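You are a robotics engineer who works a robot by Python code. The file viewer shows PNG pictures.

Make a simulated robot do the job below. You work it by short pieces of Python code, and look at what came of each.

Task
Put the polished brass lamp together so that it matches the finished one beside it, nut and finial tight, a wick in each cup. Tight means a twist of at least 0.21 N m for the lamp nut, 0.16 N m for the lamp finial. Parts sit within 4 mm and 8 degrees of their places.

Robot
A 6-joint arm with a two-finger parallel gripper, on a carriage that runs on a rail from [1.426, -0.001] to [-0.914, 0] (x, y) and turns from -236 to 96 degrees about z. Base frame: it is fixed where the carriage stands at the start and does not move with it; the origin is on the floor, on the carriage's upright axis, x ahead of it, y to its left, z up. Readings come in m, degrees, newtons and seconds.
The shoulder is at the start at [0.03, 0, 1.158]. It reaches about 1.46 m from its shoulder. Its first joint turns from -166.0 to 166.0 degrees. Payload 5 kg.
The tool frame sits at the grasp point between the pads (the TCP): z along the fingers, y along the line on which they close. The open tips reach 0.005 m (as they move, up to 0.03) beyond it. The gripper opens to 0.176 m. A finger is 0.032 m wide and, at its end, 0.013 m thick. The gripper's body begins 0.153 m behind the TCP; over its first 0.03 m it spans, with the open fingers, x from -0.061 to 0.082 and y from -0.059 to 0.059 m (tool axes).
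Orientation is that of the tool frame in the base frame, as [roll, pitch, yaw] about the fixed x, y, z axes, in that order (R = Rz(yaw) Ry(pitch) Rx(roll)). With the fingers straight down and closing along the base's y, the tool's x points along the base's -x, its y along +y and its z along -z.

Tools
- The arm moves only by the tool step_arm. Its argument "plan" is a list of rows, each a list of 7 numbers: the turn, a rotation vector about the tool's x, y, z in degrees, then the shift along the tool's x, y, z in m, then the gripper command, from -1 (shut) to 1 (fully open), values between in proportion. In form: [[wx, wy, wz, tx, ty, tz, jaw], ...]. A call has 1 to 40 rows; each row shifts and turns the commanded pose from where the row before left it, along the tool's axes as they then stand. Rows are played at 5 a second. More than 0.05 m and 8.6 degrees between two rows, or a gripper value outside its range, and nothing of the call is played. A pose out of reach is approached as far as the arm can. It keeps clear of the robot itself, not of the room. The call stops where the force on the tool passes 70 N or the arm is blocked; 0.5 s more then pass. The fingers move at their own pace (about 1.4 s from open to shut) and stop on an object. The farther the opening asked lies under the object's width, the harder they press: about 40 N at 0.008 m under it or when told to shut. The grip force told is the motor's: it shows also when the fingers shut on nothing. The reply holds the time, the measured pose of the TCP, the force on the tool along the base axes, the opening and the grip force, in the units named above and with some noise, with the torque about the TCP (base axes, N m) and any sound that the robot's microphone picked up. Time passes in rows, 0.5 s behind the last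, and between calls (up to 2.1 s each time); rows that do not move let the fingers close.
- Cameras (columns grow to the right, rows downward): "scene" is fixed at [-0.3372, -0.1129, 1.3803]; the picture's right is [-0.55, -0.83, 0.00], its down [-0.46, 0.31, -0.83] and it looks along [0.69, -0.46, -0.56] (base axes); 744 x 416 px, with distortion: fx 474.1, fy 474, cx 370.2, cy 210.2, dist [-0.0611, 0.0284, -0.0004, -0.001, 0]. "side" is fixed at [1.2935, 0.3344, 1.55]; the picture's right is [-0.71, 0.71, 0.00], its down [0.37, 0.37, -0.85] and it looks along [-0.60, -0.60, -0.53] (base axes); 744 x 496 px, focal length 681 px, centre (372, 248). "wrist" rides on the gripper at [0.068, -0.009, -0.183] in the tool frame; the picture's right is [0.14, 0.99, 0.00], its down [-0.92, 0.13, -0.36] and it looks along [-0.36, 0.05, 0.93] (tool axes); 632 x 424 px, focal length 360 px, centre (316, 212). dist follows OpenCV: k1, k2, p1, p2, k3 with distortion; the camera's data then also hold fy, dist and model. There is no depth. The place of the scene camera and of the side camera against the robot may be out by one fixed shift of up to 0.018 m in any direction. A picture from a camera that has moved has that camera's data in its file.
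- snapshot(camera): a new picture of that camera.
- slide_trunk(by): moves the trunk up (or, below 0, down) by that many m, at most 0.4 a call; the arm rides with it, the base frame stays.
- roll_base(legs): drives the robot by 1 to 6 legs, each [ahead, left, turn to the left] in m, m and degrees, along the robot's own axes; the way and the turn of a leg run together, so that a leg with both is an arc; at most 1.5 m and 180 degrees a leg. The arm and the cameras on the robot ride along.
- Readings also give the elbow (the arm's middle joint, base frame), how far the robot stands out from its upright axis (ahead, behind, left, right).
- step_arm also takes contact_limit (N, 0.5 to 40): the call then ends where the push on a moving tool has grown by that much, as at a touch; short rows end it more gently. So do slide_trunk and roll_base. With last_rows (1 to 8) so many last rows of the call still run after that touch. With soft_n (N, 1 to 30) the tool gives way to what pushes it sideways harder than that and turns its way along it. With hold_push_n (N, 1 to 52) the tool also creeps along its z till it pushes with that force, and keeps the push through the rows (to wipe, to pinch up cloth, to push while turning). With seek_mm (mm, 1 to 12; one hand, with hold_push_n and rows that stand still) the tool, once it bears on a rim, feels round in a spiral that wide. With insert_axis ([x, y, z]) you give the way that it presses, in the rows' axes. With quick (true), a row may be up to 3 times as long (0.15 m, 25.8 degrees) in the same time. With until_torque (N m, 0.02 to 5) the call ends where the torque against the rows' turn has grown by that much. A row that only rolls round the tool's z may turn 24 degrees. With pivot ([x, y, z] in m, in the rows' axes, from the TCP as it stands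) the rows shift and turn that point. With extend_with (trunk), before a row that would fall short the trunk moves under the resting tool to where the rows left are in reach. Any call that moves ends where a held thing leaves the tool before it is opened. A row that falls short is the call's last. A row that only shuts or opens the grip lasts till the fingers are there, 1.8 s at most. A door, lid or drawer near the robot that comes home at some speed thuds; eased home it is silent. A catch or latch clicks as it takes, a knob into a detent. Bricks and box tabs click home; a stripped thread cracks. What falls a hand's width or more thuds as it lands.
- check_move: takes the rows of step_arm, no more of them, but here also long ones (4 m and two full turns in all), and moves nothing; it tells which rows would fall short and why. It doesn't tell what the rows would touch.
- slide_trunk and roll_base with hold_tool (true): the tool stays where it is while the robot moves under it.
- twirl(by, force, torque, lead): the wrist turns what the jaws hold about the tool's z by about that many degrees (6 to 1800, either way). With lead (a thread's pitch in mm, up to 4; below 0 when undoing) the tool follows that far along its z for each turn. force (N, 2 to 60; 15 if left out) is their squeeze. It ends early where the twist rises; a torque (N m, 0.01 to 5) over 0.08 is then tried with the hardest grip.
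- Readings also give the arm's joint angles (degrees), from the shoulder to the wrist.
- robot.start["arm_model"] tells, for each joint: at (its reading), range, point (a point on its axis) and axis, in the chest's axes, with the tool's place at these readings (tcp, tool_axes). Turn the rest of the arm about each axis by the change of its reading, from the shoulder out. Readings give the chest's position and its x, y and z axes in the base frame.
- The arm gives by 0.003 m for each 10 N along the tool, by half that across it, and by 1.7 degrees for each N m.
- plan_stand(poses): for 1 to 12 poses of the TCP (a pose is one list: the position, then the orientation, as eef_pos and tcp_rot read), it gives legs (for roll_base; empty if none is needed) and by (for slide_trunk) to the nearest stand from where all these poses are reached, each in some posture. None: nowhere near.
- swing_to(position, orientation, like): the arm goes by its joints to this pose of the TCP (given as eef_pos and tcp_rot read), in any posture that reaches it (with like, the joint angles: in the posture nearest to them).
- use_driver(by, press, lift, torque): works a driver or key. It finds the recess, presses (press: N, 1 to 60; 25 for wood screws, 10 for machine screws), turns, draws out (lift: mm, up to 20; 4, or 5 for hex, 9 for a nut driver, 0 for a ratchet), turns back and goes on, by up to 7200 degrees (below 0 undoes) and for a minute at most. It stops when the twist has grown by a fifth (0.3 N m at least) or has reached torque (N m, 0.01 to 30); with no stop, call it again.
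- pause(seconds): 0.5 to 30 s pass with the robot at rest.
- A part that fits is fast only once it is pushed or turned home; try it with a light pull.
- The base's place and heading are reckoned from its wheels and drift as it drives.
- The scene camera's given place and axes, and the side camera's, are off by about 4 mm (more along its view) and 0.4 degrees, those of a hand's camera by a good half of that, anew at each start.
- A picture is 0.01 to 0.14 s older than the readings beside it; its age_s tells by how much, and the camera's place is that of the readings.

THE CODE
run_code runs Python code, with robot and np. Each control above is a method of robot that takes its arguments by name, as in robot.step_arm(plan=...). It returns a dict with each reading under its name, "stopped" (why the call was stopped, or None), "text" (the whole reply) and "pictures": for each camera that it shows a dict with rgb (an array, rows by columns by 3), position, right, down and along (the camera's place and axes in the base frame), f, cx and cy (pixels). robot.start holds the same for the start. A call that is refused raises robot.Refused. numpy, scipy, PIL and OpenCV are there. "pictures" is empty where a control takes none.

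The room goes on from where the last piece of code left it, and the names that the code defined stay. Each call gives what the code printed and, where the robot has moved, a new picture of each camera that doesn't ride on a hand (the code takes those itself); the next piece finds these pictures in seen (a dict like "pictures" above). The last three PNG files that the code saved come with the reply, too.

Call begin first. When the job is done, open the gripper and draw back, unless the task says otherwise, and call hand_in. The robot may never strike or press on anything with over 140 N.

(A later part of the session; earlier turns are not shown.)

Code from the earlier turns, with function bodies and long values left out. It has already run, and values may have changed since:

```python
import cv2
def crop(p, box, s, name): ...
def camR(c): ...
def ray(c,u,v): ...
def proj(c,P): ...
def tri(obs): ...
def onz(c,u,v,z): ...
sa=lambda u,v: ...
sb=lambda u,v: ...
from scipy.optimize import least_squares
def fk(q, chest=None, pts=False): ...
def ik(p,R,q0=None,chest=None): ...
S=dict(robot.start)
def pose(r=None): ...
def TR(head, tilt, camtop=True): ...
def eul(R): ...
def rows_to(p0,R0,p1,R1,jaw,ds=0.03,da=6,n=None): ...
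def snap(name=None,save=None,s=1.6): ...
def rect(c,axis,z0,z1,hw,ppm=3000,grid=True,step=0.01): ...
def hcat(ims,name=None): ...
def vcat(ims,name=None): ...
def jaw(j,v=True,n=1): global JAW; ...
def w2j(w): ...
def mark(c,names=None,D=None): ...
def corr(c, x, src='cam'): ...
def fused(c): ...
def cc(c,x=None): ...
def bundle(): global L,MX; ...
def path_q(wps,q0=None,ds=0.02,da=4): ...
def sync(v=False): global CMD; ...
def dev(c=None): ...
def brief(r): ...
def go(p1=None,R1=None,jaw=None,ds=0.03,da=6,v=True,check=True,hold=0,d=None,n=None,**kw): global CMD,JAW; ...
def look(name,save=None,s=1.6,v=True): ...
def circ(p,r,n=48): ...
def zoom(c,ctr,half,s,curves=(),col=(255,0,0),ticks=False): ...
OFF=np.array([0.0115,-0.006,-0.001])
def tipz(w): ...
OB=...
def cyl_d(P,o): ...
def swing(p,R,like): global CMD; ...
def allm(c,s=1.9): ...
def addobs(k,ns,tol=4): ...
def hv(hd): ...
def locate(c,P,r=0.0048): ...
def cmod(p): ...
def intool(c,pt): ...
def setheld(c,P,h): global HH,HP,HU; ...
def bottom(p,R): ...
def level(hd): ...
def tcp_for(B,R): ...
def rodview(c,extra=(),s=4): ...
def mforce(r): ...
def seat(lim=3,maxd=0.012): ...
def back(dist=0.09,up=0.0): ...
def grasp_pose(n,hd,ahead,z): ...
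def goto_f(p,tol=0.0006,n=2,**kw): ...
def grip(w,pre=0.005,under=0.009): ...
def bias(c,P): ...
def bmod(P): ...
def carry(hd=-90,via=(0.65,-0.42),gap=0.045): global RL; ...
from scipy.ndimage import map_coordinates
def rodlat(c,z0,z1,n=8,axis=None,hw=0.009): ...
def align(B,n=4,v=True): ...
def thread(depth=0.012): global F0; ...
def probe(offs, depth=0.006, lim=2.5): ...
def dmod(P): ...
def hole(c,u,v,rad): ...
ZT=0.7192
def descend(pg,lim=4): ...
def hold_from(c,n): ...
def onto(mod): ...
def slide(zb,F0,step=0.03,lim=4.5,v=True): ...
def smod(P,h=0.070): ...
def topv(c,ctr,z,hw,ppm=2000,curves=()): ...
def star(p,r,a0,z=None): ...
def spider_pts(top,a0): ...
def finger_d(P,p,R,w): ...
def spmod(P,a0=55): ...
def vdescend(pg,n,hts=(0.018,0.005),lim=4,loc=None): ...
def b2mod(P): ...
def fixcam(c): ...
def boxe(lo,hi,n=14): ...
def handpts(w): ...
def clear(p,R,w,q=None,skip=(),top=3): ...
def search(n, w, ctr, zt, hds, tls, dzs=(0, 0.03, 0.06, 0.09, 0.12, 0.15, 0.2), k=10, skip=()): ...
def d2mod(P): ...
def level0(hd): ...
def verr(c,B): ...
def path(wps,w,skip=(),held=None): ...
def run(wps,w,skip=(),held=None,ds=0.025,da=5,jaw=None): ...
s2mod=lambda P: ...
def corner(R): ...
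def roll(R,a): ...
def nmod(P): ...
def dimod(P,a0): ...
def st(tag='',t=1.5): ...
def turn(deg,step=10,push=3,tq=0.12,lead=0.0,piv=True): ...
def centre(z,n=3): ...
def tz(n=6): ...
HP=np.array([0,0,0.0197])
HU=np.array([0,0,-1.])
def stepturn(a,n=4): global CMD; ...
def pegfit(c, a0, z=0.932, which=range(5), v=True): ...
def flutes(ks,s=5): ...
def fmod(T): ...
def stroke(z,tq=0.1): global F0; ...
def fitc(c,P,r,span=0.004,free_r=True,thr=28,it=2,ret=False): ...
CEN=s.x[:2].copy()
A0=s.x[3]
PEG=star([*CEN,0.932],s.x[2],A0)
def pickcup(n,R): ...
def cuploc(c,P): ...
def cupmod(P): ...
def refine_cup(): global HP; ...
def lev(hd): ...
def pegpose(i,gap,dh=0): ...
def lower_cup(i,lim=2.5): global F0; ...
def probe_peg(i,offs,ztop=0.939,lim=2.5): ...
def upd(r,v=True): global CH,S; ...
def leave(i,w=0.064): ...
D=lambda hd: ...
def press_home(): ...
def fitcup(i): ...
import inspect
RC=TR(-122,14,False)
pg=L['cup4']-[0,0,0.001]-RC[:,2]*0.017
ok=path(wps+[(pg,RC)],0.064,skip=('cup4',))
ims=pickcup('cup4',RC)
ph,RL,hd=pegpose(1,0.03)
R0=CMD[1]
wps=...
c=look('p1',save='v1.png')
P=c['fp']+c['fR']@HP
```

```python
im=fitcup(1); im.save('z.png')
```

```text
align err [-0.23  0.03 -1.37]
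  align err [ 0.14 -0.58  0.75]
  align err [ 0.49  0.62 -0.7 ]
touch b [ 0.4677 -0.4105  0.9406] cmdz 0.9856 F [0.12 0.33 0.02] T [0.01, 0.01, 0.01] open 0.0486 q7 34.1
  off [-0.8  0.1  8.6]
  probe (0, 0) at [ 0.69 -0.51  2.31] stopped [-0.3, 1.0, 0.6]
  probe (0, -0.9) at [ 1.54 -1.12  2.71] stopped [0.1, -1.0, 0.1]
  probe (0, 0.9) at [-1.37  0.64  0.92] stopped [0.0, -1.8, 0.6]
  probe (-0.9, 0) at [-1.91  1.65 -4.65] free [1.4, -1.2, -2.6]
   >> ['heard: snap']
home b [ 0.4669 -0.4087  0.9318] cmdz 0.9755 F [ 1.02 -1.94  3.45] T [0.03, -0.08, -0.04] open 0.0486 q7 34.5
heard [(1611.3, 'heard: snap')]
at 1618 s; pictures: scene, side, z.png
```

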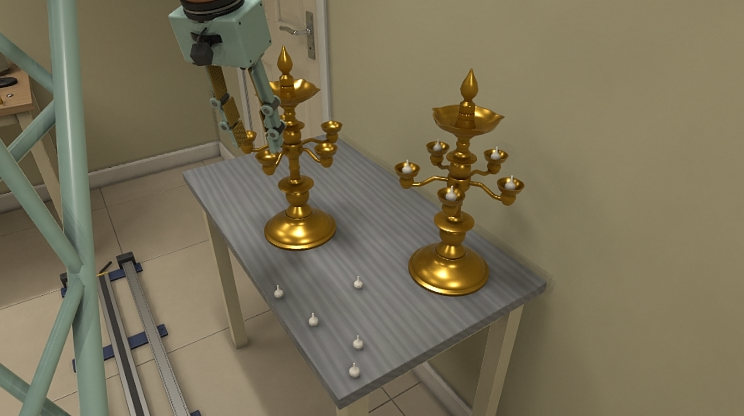

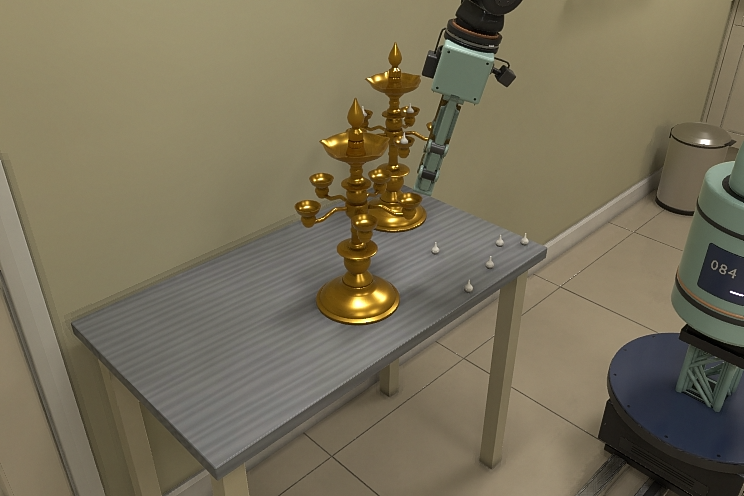

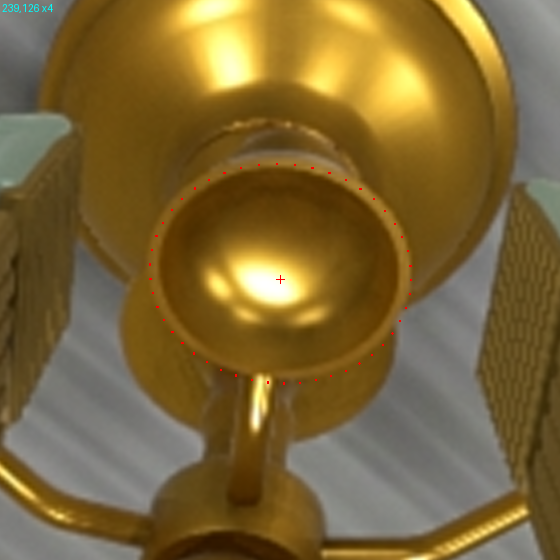

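```python
s0=robot.start['pictures']['scene']
a=zoom(s0,(105,268),(40,30),5); b=zoom(seen['scene'],(105,268),(40,30),5)
hcat([a,b]).save('z1.png')
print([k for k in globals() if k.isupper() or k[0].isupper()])
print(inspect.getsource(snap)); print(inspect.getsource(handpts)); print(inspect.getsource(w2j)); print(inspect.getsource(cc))
```

```text
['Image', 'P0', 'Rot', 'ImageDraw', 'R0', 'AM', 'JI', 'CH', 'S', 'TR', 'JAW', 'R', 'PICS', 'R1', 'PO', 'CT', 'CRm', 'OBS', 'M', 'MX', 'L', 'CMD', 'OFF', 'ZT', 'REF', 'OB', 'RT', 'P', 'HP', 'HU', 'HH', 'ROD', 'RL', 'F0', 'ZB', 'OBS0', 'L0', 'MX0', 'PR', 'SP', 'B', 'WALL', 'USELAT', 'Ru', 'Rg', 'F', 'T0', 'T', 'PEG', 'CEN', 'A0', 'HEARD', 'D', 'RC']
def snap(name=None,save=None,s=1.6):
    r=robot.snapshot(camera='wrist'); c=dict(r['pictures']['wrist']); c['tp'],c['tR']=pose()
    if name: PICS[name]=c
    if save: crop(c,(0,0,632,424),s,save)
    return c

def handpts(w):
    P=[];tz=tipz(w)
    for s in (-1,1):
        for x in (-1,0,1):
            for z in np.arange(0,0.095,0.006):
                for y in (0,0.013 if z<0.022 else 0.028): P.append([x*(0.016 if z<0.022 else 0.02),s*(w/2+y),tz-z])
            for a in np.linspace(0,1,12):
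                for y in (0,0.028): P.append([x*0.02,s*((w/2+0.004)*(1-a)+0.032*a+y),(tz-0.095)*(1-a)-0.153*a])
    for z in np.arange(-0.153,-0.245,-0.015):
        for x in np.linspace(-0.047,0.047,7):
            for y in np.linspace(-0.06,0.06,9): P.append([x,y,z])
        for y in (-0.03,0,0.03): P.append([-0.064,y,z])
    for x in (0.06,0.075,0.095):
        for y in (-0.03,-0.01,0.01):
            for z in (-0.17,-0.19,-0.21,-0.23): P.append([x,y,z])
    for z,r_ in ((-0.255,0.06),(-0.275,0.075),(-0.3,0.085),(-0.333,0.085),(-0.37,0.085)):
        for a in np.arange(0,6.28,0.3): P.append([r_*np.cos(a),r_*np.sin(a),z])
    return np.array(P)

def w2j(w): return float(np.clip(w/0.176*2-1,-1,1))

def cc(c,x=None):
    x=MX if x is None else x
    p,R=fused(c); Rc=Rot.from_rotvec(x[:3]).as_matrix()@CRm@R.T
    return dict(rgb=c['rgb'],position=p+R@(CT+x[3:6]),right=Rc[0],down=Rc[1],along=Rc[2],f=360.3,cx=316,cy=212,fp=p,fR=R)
at 1618 s; pictures: z1.png
```

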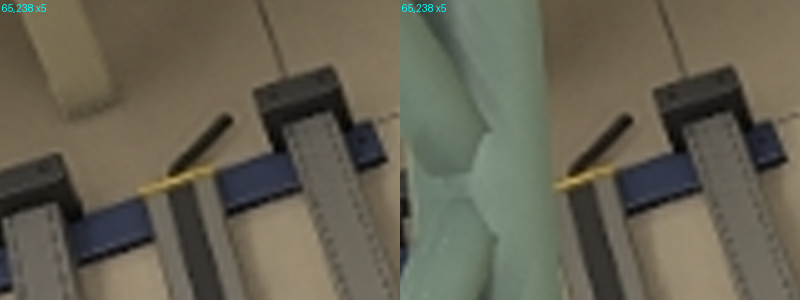

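```python
sync()
R=TR(-100,32,False)
run([((0.38,-0.37,1.03),TR(-70,15,False)),((0.29,-0.51,1.02),R)],0.064,ds=0.02,da=4)
c=look('rw1',save='v1.png')
ims=[]
for i in (0,1,4):
    P=np.array([*OB['refcup%d'%i][:2],0.961]); ims.append(zoom(c,P,(45,45),5,cupmod(P)))
hcat(ims).save('z.png')
```

```text
wp [ 0.38 -0.37  1.03] [ 25.6  21.9   0.  109.4 -16.7  39.1  56.5] True min q6 38.7 max dq 4.6 ('mycup1', 35)
  wp [ 0.29 -0.51  1.02] [ 30.4  24.4   0.  112.6 -48.2  41.8 106.2] True min q6 38.1 max dq 4.3 ('mycup1', 50)
   eef-cmd [-0.1  0.9  1. ] [ 0.15 -0.29 -0.24] fused-cmd [0.2 0.7 1.6] [ 0.2  -0.27 -0.2 ] q [30.5, 24.3, 0.0, 112.4, -47.8, 41.8, 105.9]
at 1622 s; pictures: scene, side, v1.png, z.png
```

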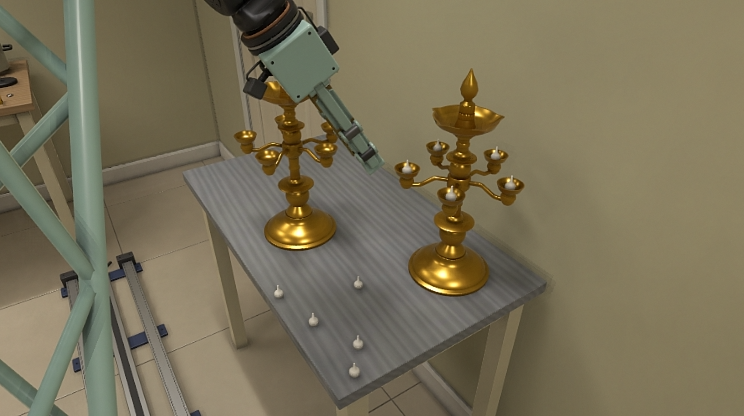

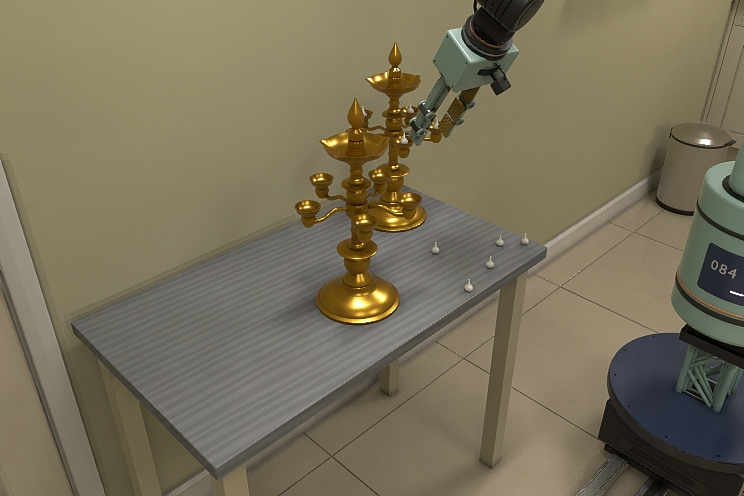

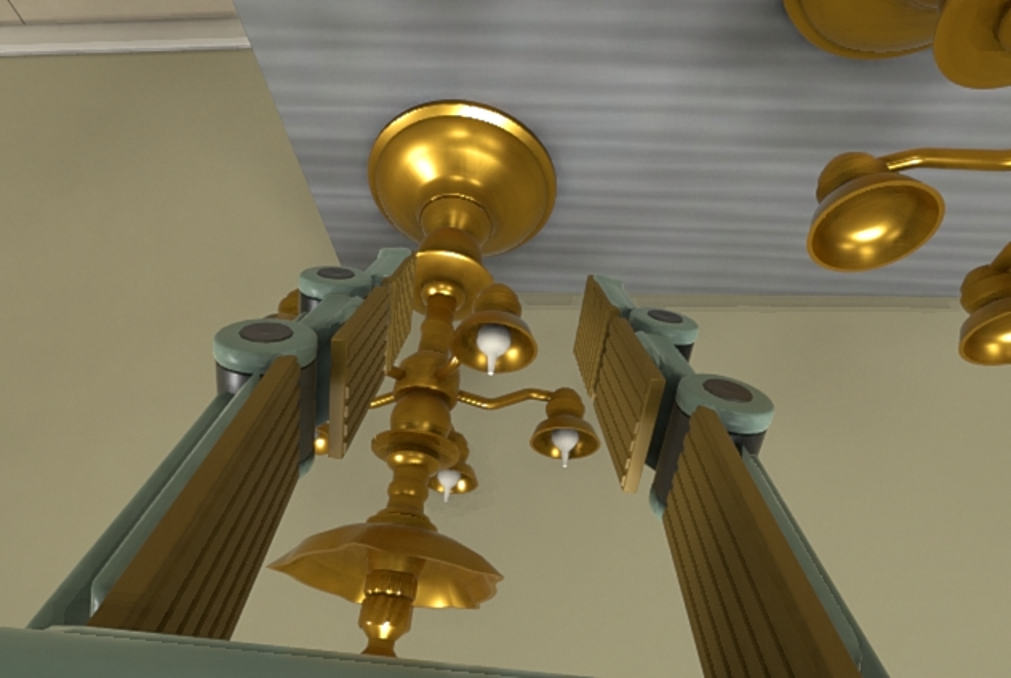

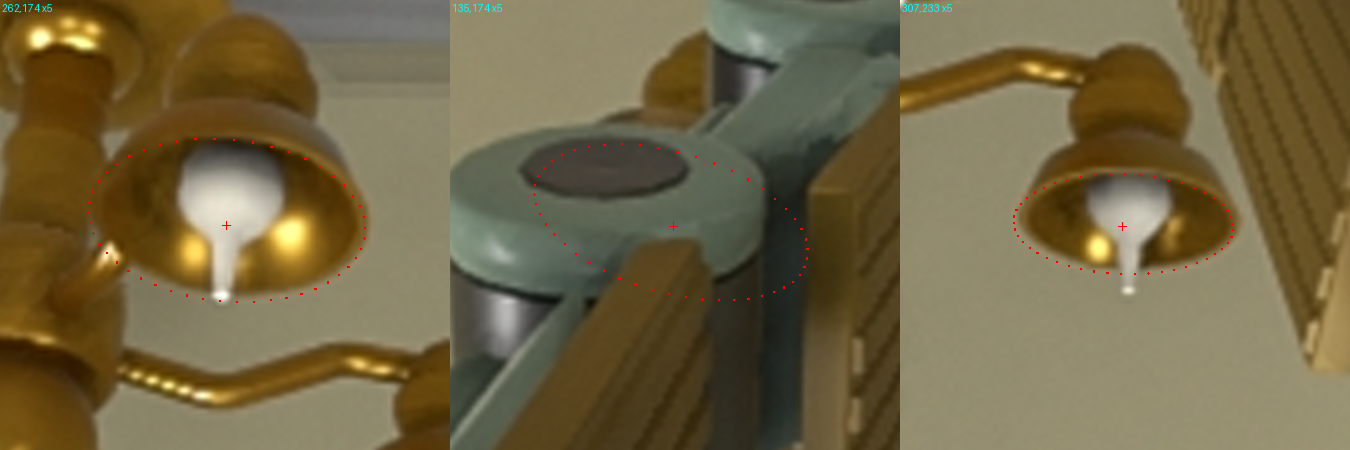

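```python
def hz(c,u,v,xy):
    zs=np.linspace(0.7,1.1,4001); uv=proj(c,np.c_[np.tile(xy,(len(zs),1)),zs]); d=np.hypot(uv[:,0]-u,uv[:,1]-v); i=d.argmin(); return zs[i],d[i]
for (u0,v0,ctr,tip) in [(262,174,(229,222),(222,298)),(307,233,(230,224),(229,292))]:
    C=onz(c,u0+ctr[0]/5,v0+ctr[1]/5,0.961); print(C,hz(c,u0+tip[0]/5,v0+tip[1]/5,C[:2]))
R=TR(-110,40,False); W=np.array([*OB['wick5'][:2],0.735])
p=W-R[:,2]*0.075+[0,0,0.01]
print(path([((0.30,-0.42,0.98),TR(-105,35,False)),(p,R)],0.064))
```

```text
[ 0.2765 -0.6037  0.961 ] (np.float64(0.9765), np.float64(0.13067786839719867))
[ 0.3169 -0.7116  0.961 ] (np.float64(0.9768000000000001), np.float64(0.1085624737977038))
  wp [ 0.3  -0.42  0.98] [ 21.4  26.4   0.  117.1 -52.6  45.9 124.6] True min q6 42.3 max dq 3.1 ('refcup0', 61)
  wp [ 0.2956 -0.449   0.8025] [ 21.7  42.7   0.  118.5 -70.5  43.  151.9] True min q6 42.9 max dq 2.4 ('wick5', 47)
True
at 1622 s; pictures: none, as the robot has not moved
```

```python
run([((0.30,-0.42,0.98),TR(-105,35,False)),(p,R)],0.064,ds=0.02,da=4)
c=look('w5a',save='v1.png')
ims=[]
for n in (5,):
    P=np.array([*OB['wick%d'%n][:2],0.735]); ims.append(zoom(c,P,(35,40),10,[np.array([[*P[:2],z]]) for z in (ZT,ZT+0.01,ZT+0.02,ZT+0.03)]))
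hcat(ims).save('z.png')
```

```text
wp [ 0.3  -0.42  0.98] [ 21.4  26.4   0.  117.1 -52.6  45.9 124.6] True min q6 42.3 max dq 3.1 ('refcup0', 61)
  wp [ 0.2956 -0.449   0.8025] [ 21.7  42.7   0.  118.5 -70.5  43.  151.9] True min q6 42.9 max dq 2.4 ('wick5', 47)
   eef-cmd [ 0.9 -1.9  1.5] [-0.02  0.25 -0.19] fused-cmd [ 0.4 -2.3  2.3] [ 0.14  0.22 -0.15] q [21.9, 42.8, 0.0, 118.1, -69.9, 43.1, 151.1]
at 1626 s; pictures: scene, side, v1.png, z.png
```

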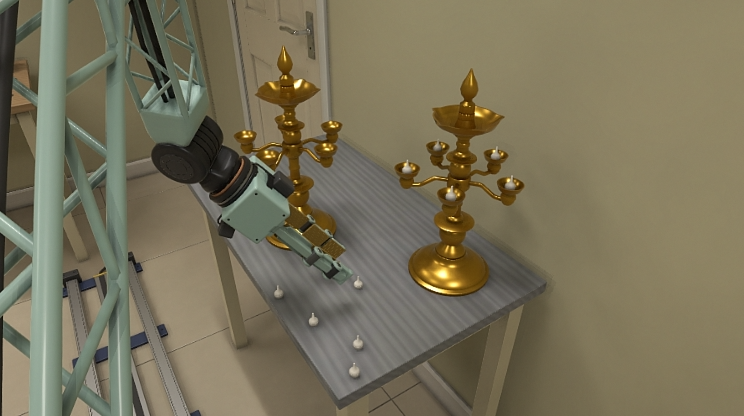

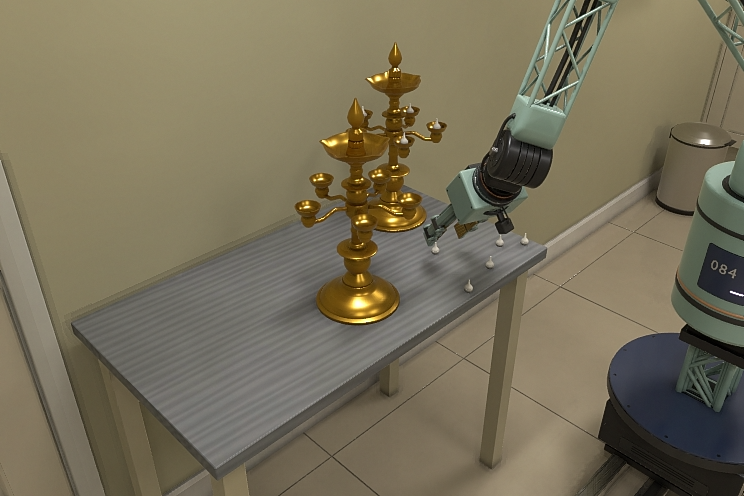

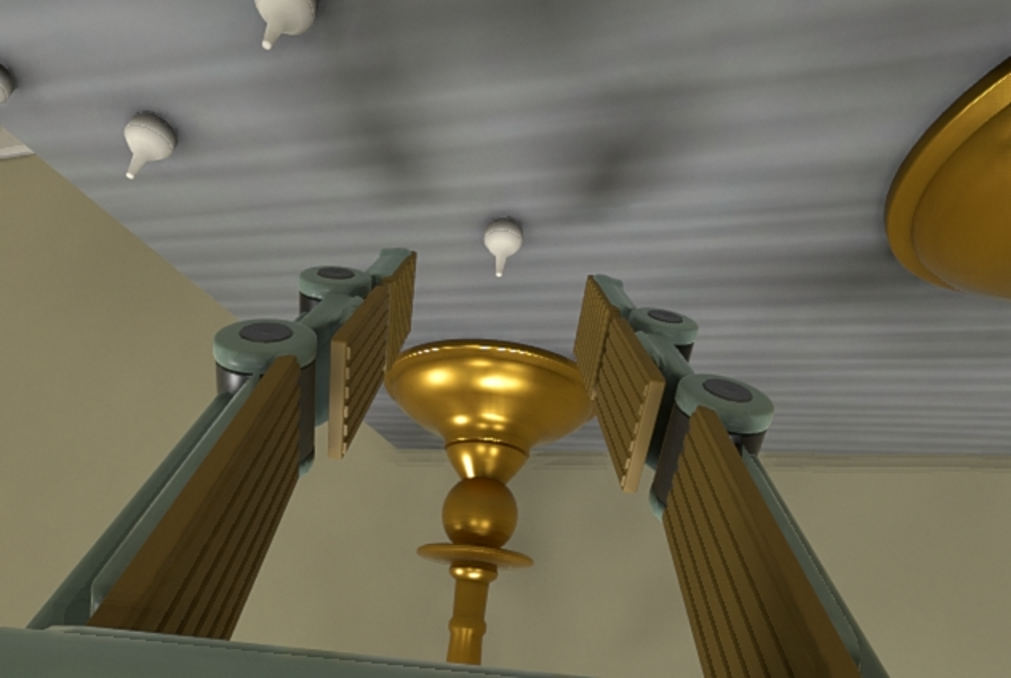

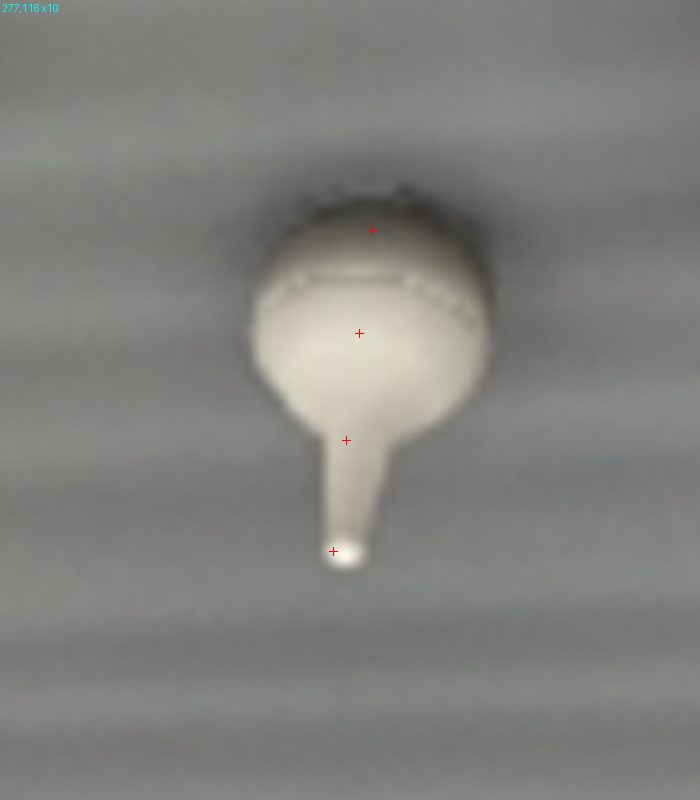

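```python
sync()
WK={n:np.array([*OB['wick%d'%n][:2],ZT+0.009]) for n in range(1,6)}
for hd in (-90,-70,-45,-20,0):
    print(hd,clear(np.array([*WK[5][:2],ZT+0.0205+0.0304]),D(hd),0.03,skip=('wick5','table')))
R=D(-90)
run([((0.29,-0.45,0.86),TR(-95,15,False)),((*WK[5][:2],0.80),R)],0.03,ds=0.02,da=4,jaw=w2j(0.03))
c=look('w5b',save='v1.png')
def wmod(P): return [circ(P,0.009),P[None],(P+[0,0,0.021])[None]]
zoom(c,WK[5],(35,35),10,wmod(WK[5])).save('z.png')
```

```text
-90 [('refcup0', 21), ('refd', 49), ('refcup1', 64)]
-70 [('refcup0', 15), ('refd', 48), ('mycup2', 57)]
-45 [('refcup0', 10), ('refd', 47), ('mycup2', 62)]
-20 [('refcup0', 20), ('refd', 49), ('mycup2', 65)]
0 [('refcup0', 25), ('refd', 48), ('refcup1', 63)]
  wp [ 0.29 -0.45  0.86] [ 33.5  32.3   0.  117.9 -31.3  25.9  89.4] True min q6 25.9 max dq 11.1 ('wick5', 46)
  wp [ 0.2791 -0.4943  0.8   ] [ 43.   39.4   0.  110.1   0.   30.5  47.1] True min q6 25.6 max dq 7.8 ('refcup0', 21)
   eef-cmd [-0.3  2.  -2.6] [-0.1 -0.3  0. ] fused-cmd [-0.6  1.4 -2.1] [-0.1  -0.24 -0.  ] q [42.9, 39.5, 0.0, 110.4, 0.2, 29.8, 46.8]
at 1629 s; pictures: scene, side, v1.png, z.png
```

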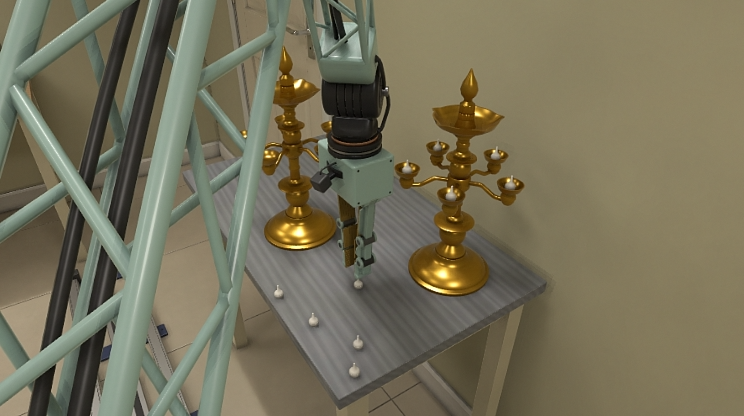

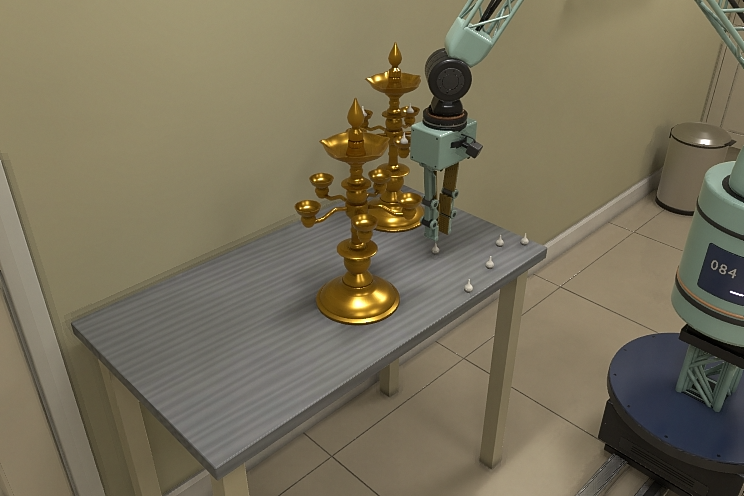

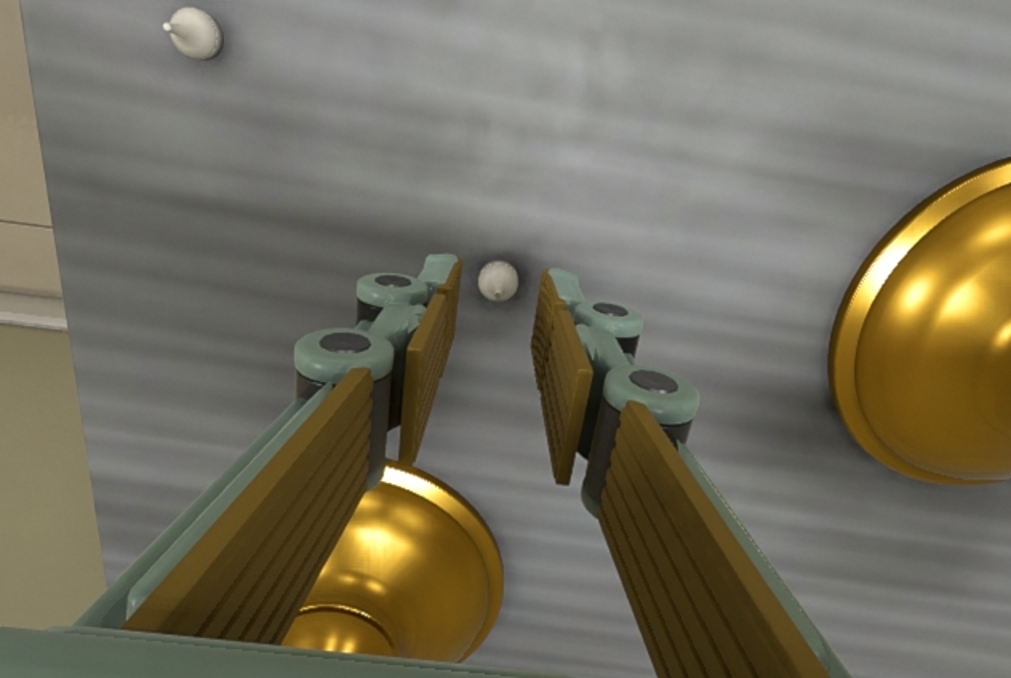

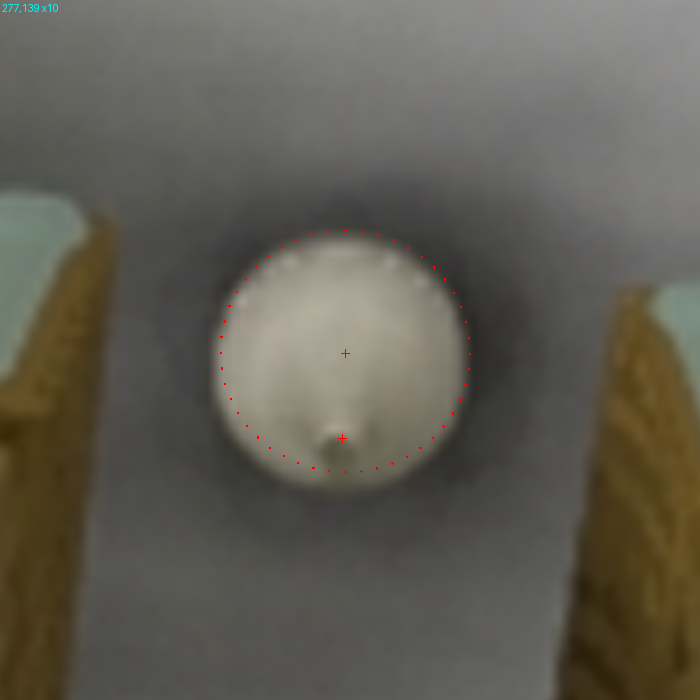

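```python
ZW=ZT+0.009
def wickloc(c,P,ret=False):
    P=np.array(P,float); im=c['rgb'].astype(float); g=im[...,2]; ctr=proj(c,P)[0]
    r0=0.0092*c['f']/((P-c['position'])@c['along'])
    # coarse: brightest disc
    k=np.zeros((41,41),np.float32); yy,xx=np.mgrid[-20:21,-20:21]; rr=np.hypot(xx,yy); k[rr<r0-1]=1; k/=k.sum(); ring=(rr>r0+1)&(rr<r0+4); k[ring]=-1/ring.sum()
    m=cv2.filter2D(g.astype(np.float32),-1,k); u,v=int(round(ctr[0])),int(round(ctr[1])); sub=m[v-8:v+9,u-8:u+9]; j=np.unravel_index(sub.argmax(),sub.shape); ctr=np.array([u-8+j[1],v-8+j[0]],float)
    for it in range(2):
        pts=[]; rs=np.arange(r0-2.5,r0+2.6,0.1)
        for a in np.radians(np.arange(0,360,6)):
            d=np.array([np.cos(a),np.sin(a)]); q=ctr+rs[:,None]*d; pr=map_coordinates(cv2.GaussianBlur(g,(0,0),0.6),[q[:,1],q[:,0]],order=1)
            gr=pr[:-10]-pr[10:]; i=gr.argmax()
            if gr[i]>6: pts.append(ctr+rs[i+5]*d)
        pts=np.array(pts); s=least_squares(lambda x:np.hypot(*(pts-x[:2]).T)-x[2],[*ctr,r0],loss='cauchy',f_scale=0.3); ctr=s.x[:2]
    Q=onz(c,*ctr,P[2]); return (Q,s.x[2]/r0*9.2,len(pts),np.median(np.abs(s.fun))) if ret else Q
print(wickloc(c,WK[5],True),WK[5])
ZG=ZT+0.0205+0.0304
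def wick_down(n):
    nm='wick%d'%n; c=look('t',v=False); WK[n]=wickloc(c,WK[n]); L[nm]=WK[n]
    c=vdescend(np.array([*WK[n][:2],ZG]),nm,hts=(0.016,0.004),loc=lambda c:wickloc(c,WK[n]),lim=3)
    return c
c=wick_down(5); Q=wickloc(c,WK[5],True); print(Q, 'in tool',c['fR'].T@(Q[0]-c['fp'])*1000)
zoom(c,Q[0],(40,40),8,wmod(Q[0])).save('z.png')
```

```text
(array([ 0.2788, -0.4952,  0.7282]), np.float64(9.017279810774392), 60, np.float64(0.14190859619076157)) [ 0.2791 -0.4943  0.7282]
at [-0.0314  0.169  -0.2049] 
(array([ 0.2797, -0.4956,  0.7282]), np.float64(9.124153604301961), 60, np.float64(0.14116116583730953)) in tool [-0.023  -0.1867 41.6951]
at 1633 s; pictures: scene, side, z.png
```

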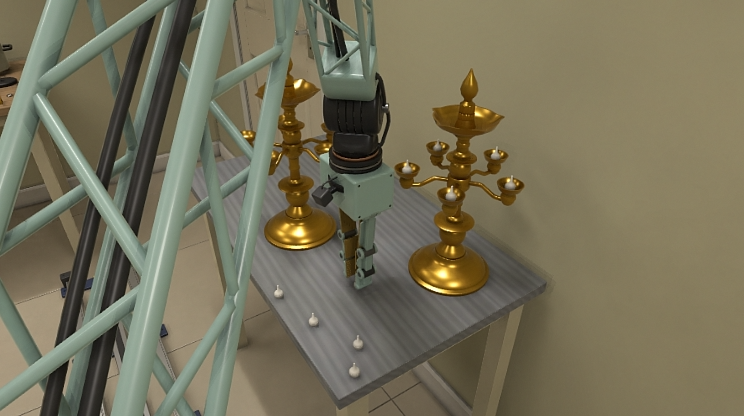

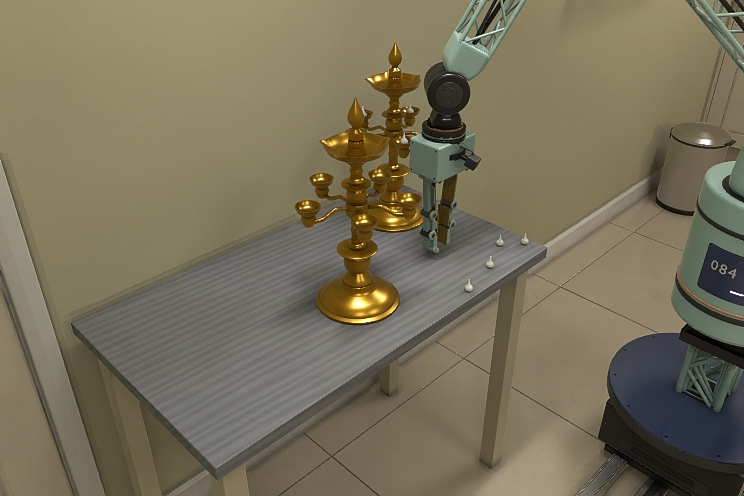

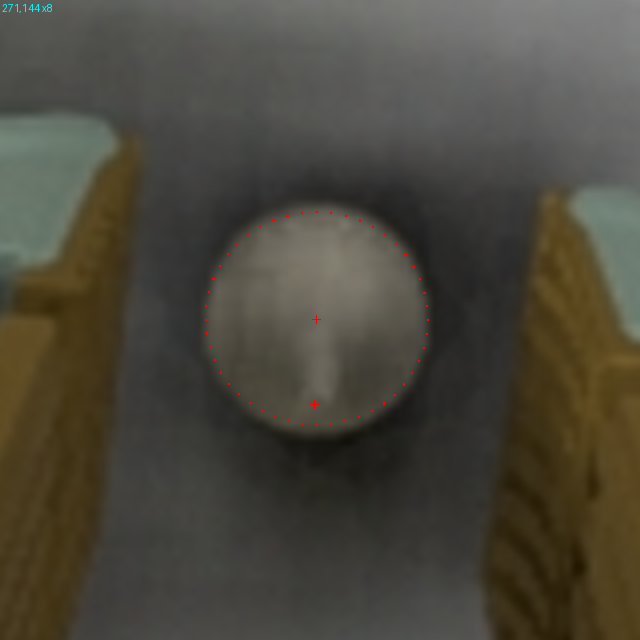

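```python
print([round(tipz(w),4) for w in (0,0.005,0.015,0.03,0.05)])
jaw(w2j(0.020),n=2,v=False); c=look('wk1',v=False); Q=wickloc(c,WK[5],True); print(Q,'in tool',c['fR'].T@(Q[0]-c['fp'])*1000); ims=[zoom(c,Q[0],(30,40),6,wmod(Q[0]))]
Q0=Q[0]
jaw(w2j(0.009),n=2); c=look('wk2',v=False); ims.append(zoom(c,Q0,(30,40),6,wmod(Q0)))
jaw(w2j(0.0005),n=4); c=look('wk3',v=False); ims.append(zoom(c,Q0,(30,40),6,wmod(Q0)))
setheld(c,np.array([*Q0[:2],ZT+0.03]),0.03); print(HP)
go(d=[0,0,0.012],ds=0.003,hold=3); c=look('wk4',v=False); Q1=bottom(c['fp'],c['fR'])+[0,0,0.009]; ims.append(zoom(c,Q1,(30,40),6,wmod(Q1)))
hcat(ims).save('z.png')
```

```text
[np.float64(0.03), np.float64(0.03), np.float64(0.03), np.float64(0.03), np.float64(0.03)]
(array([ 0.2796, -0.4955,  0.7282]), np.float64(9.192921750736824), 60, np.float64(0.15049246256340876)) in tool [ 0.0298 -0.2196 41.6447]
t 1635.1 p [0.279, -0.4943, 0.7694] rot [179.7, 0.2, 90.0] F [0.2, -0.9, 0.4] T [-0.01, -0.02, 0.03] open 0.0082 grip 0.1 stop None
   > mean force: [-0.03, 0.08, 0.03]
   > stops so far: 1, the hardest at 94 N
t 1636.5 p [0.279, -0.4944, 0.7694] rot [179.7, 0.2, 90.0] F [0.0, 0.9, 1.0] T [-0.01, 0.02, 0.0] open 0.0029 grip 32.6 stop None
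   > mean force: [-0.08, 0.07, -0.24]
   > stops so far: 1, the hardest at 94 N
[ 0.     -0.0001  0.0206]
t 1638.2 p [0.2807, -0.4956, 0.7808] rot [179.7, 0.2, 90.0] F [-0.6, 0.2, 0.4] T [-0.03, 0.01, 0.01] open 0.0029 grip 33.7 stop None
   > mean force: [0.27, 0.49, -0.04]
   > stops so far: 1, the hardest at 94 N
at 1638 s; pictures: scene, side, z.png
```

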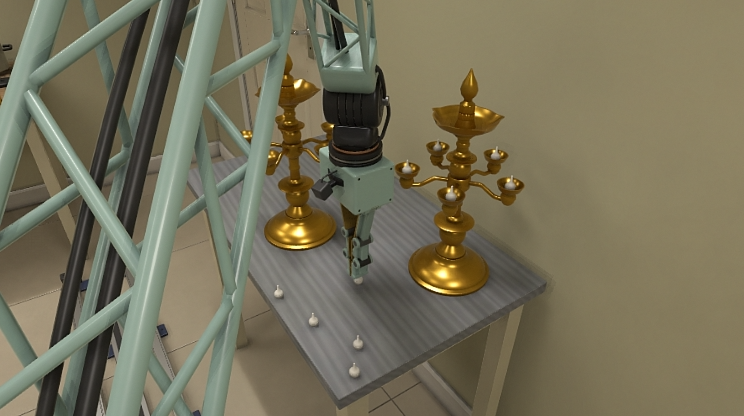

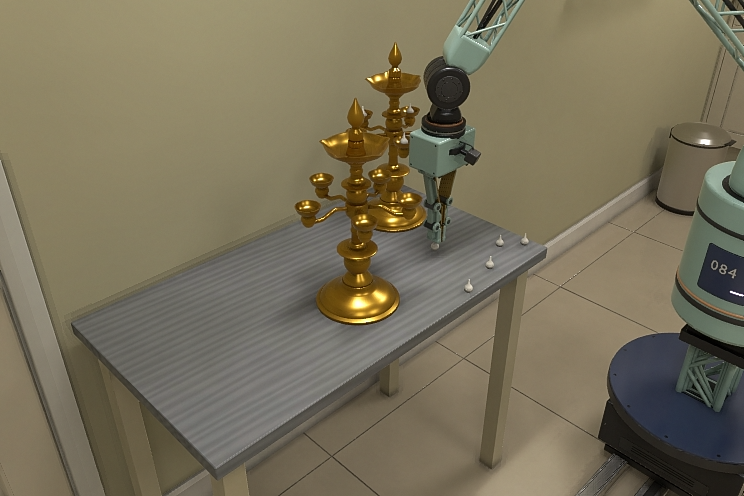

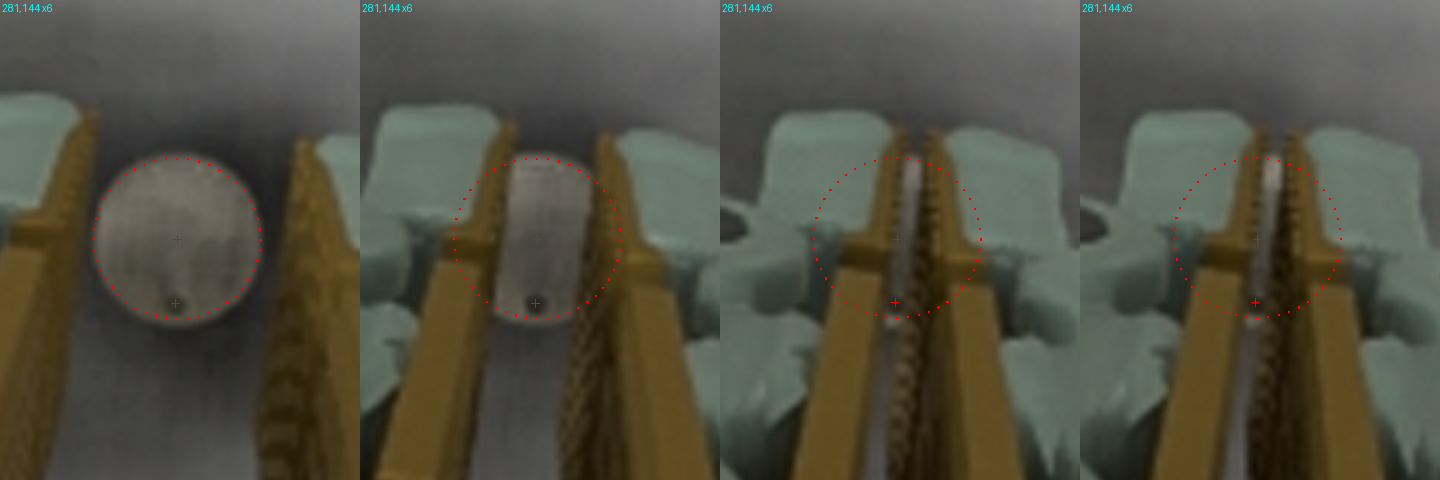

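```python
del OB['wick5']
HU=np.array([0,0,-1.])   # keep tool vertical
ZR=0.9607; ZCB=ZR-0.014
def ang(i): return {0:A0,1:A0+72,2:A0+144,3:A0+216,4:A0-72}[i]
def arc(a0,a1,r=0.14,z=1.05,step=36):
    n=max(1,int(np.ceil(abs(a1-a0)/step)))
    return [(np.array([*(CEN[:2]+r*hv(a)[:2]),z]),D(a-180)) for a in np.linspace(a0,a1,n+1)]
def cupC(i): return np.array([*PEG[i][:2],ZR])
def to_cup(i,a0):
    R=D(ang(i)-180); return arc(a0,ang(i))+[(tcp_for(cupC(i)+0.012*hv(ang(i))+[0,0,0.022],R),R)]
wps=[(CMD[0]+[0.01,0.025,0.05],CMD[1]),((0.30,-0.44,0.95),D(-60)),((0.32,-0.44,1.04),D(-30))]+to_cup(3,170)
print(path(wps,0.004,held=0.009))
```

```text
wp [ 0.2894 -0.472   0.8336] [ 41.1  36.6   0.  110.4   0.   33.   48.9] True min q6 30.1 max dq 1.7 ('refcup0', 25)
  wp [ 0.3  -0.44  0.95] [ 38.6  28.3   0.  108.1   0.   43.6  21.4] True min q6 34.1 max dq 3.1 ('refcup0', 50)
  wp [ 0.32 -0.44  1.04] [ 37.6  24.8   0.  101.2   0.   54.   -7.6] True min q6 44.9 max dq 3.7 ('mycup2', 100)
  wp [ 0.389  -0.4652  1.05  ] [ 36.   29.9   0.   90.6   0.   59.5 -26. ] True min q6 55.1 max dq 3.7 ('mydish', 51)
  wp [ 0.3985 -0.5453  1.05  ] [ 40.   34.6   0.   81.7   0.   63.7 -63.5] True min q6 59.9 max dq 4.2 ('held-mycup2', 38)
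  wp [ 0.4507 -0.6069  1.05  ] [ 40.8  42.    0.   67.1   0.   70.9 -97.8] True min q6 64.4 max dq 3.9 ('held-mycup2', 38)
  wp [ 0.5282 -0.6295  1.05  ] [  38.9   50.6    0.    49.4    0.    80.  -129.4] True min q6 71.7 max dq 3.6 ('held-mycup3', 38)
  wp [ 0.5278 -0.5996  1.0333] [  37.6   48.4    0.    56.     0.    75.6 -128.1] True min q6 75.6 max dq 2.3 ('held-mycup3', 21)
True
at 1638 s; pictures: none, as the robot has not moved
```

```python
run(wps,0.004,held=0.009,ds=0.02,da=5)
c=look('wp3',save='v1.png'); Q1=bottom(c['fp'],c['fR'])+[0,0,0.009]
hcat([zoom(c,cupC(3),(55,55),6,cupmod(cupC(3))+wmod(Q1)),zoom(c,Q1,(30,55),6,wmod(Q1))]).save('z.png'); print(S['opening'])
```

```text
wp [ 0.2894 -0.472   0.8336] [ 41.1  36.6   0.  110.4   0.   33.   48.9] True min q6 30.1 max dq 1.7 ('refcup0', 25)
  wp [ 0.3  -0.44  0.95] [ 38.6  28.3   0.  108.1   0.   43.6  21.4] True min q6 34.1 max dq 3.1 ('refcup0', 50)
  wp [ 0.32 -0.44  1.04] [ 37.6  24.8   0.  101.2   0.   54.   -7.6] True min q6 44.9 max dq 3.7 ('mycup2', 100)
  wp [ 0.389  -0.4652  1.05  ] [ 36.   29.9   0.   90.6   0.   59.5 -26. ] True min q6 55.1 max dq 3.7 ('mydish', 51)
  wp [ 0.3985 -0.5453  1.05  ] [ 40.   34.6   0.   81.7   0.   63.7 -63.5] True min q6 59.9 max dq 4.2 ('held-mycup2', 38)
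  wp [ 0.4507 -0.6069  1.05  ] [ 40.8  42.    0.   67.1   0.   70.9 -97.8] True min q6 64.4 max dq 3.9 ('held-mycup2', 38)
  wp [ 0.5282 -0.6295  1.05  ] [  38.9   50.6    0.    49.4    0.    80.  -129.4] True min q6 71.7 max dq 3.6 ('held-mycup3', 38)
  wp [ 0.5278 -0.5996  1.0333] [  37.6   48.4    0.    56.     0.    75.6 -128.1] True min q6 75.6 max dq 2.3 ('held-mycup3', 21)
   eef-cmd [-1.1  4.1 -1.4] [-0.4   0.1   0.29] fused-cmd [-0.8  4.5 -1.2] [-0.37  0.01  0.31] q [37.3, 48.0, 0.0, 57.0, -0.2, 74.7, -128.2]
0.0029
at 1651 s; pictures: scene, side, v1.png, z.png
```

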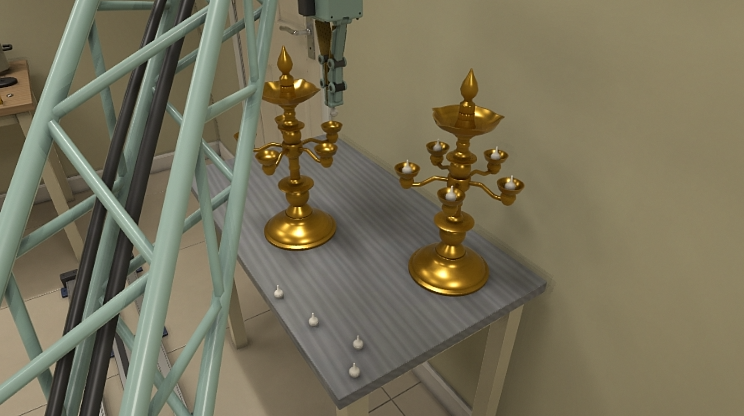

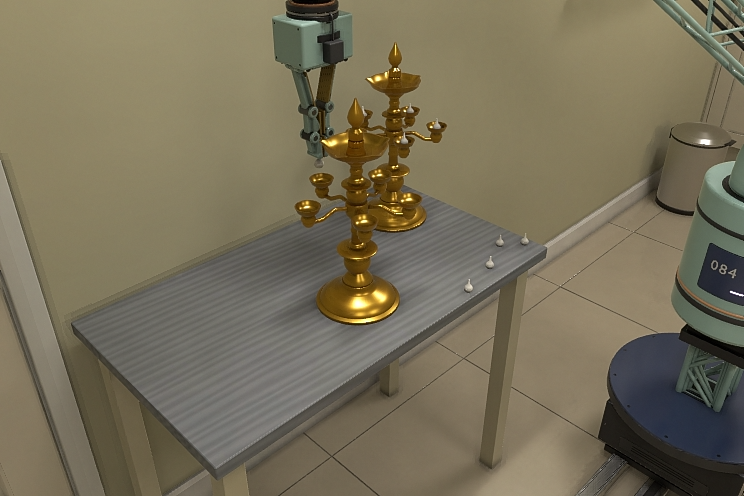

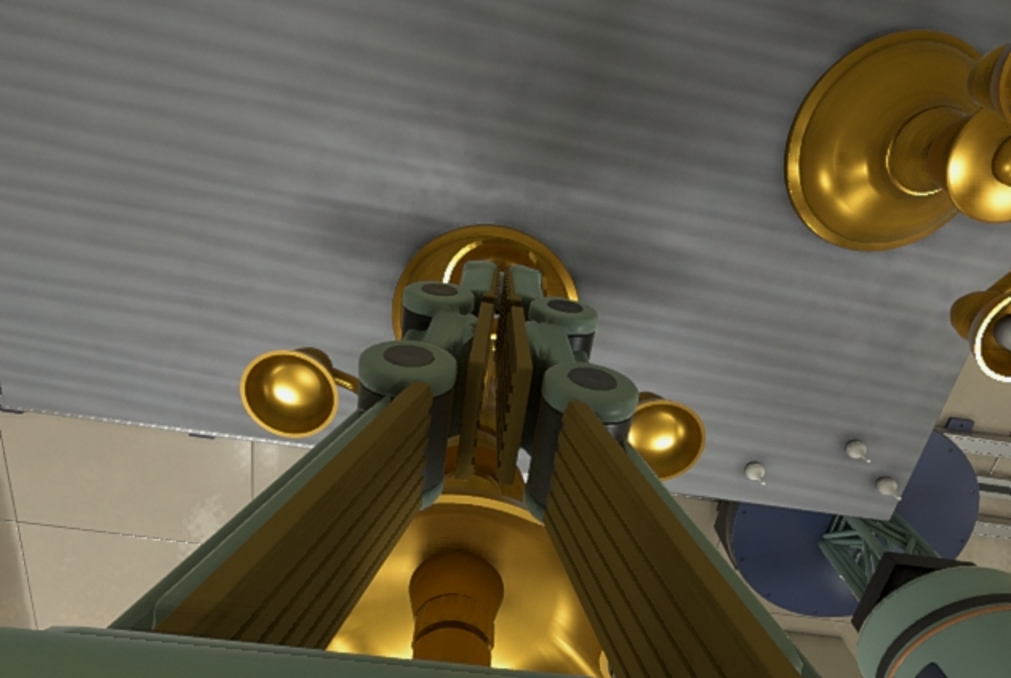

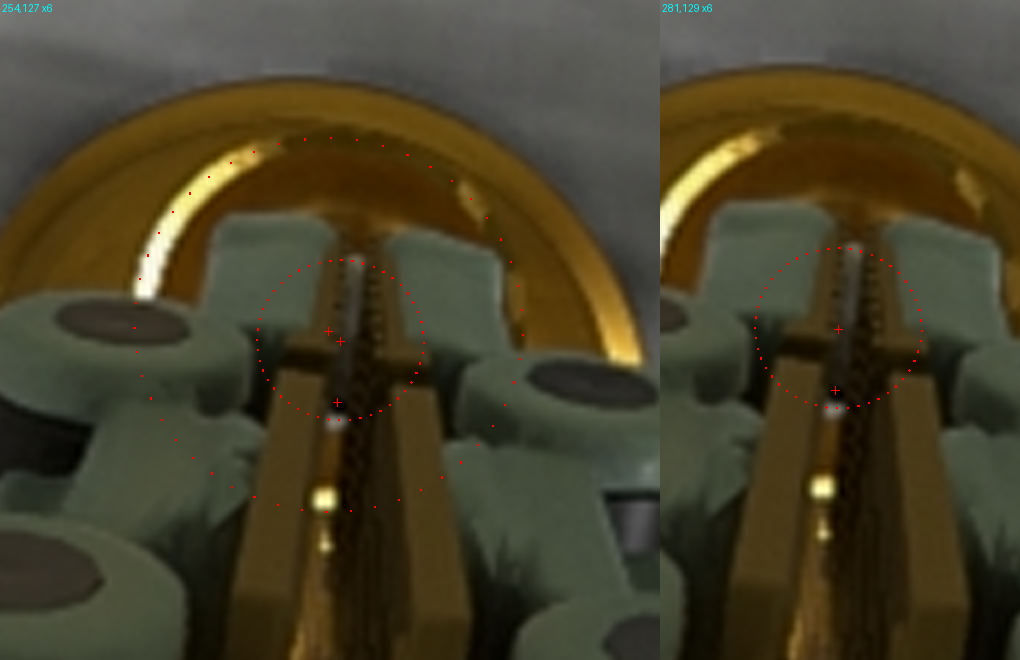

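```python
def wick_over(i,gap=0.005):
    B=cupC(i); B[2]=ZR+0.006
    c=look('t',v=False); go(d=verr(c,B),ds=0.005,hold=2,v=False,contact_limit=4)
    B[2]=ZCB+gap+0.002
    c=look('t',v=False); go(d=verr(c,B),ds=0.003,hold=2,v=False,contact_limit=4)
    B[2]=ZCB+gap
    return align(B,n=3)
c=wick_over(3); Q1=bottom(c['fp'],c['fR'])+[0,0,0.009]; print((Q1-cupC(3))*1000)
hcat([zoom(c,cupC(3),(55,55),6,cupmod(cupC(3))+wmod(Q1)),zoom(seen['side'],cupC(3)-OFF['side'] if isinstance(OFF,dict) else cupC(3)-OFF,(33,33),10)]).save('z.png'); print(OFF)
```

```text
align err [-0.42  0.26 -2.35]
  align err [-0.47  0.7   0.35]
  align err [ 0.48 -1.14  0.49]
[ 0.489   0.8976 -1.0156]
[ 0.0115 -0.006  -0.001 ]
at 1657 s; pictures: scene, side, z.png
```

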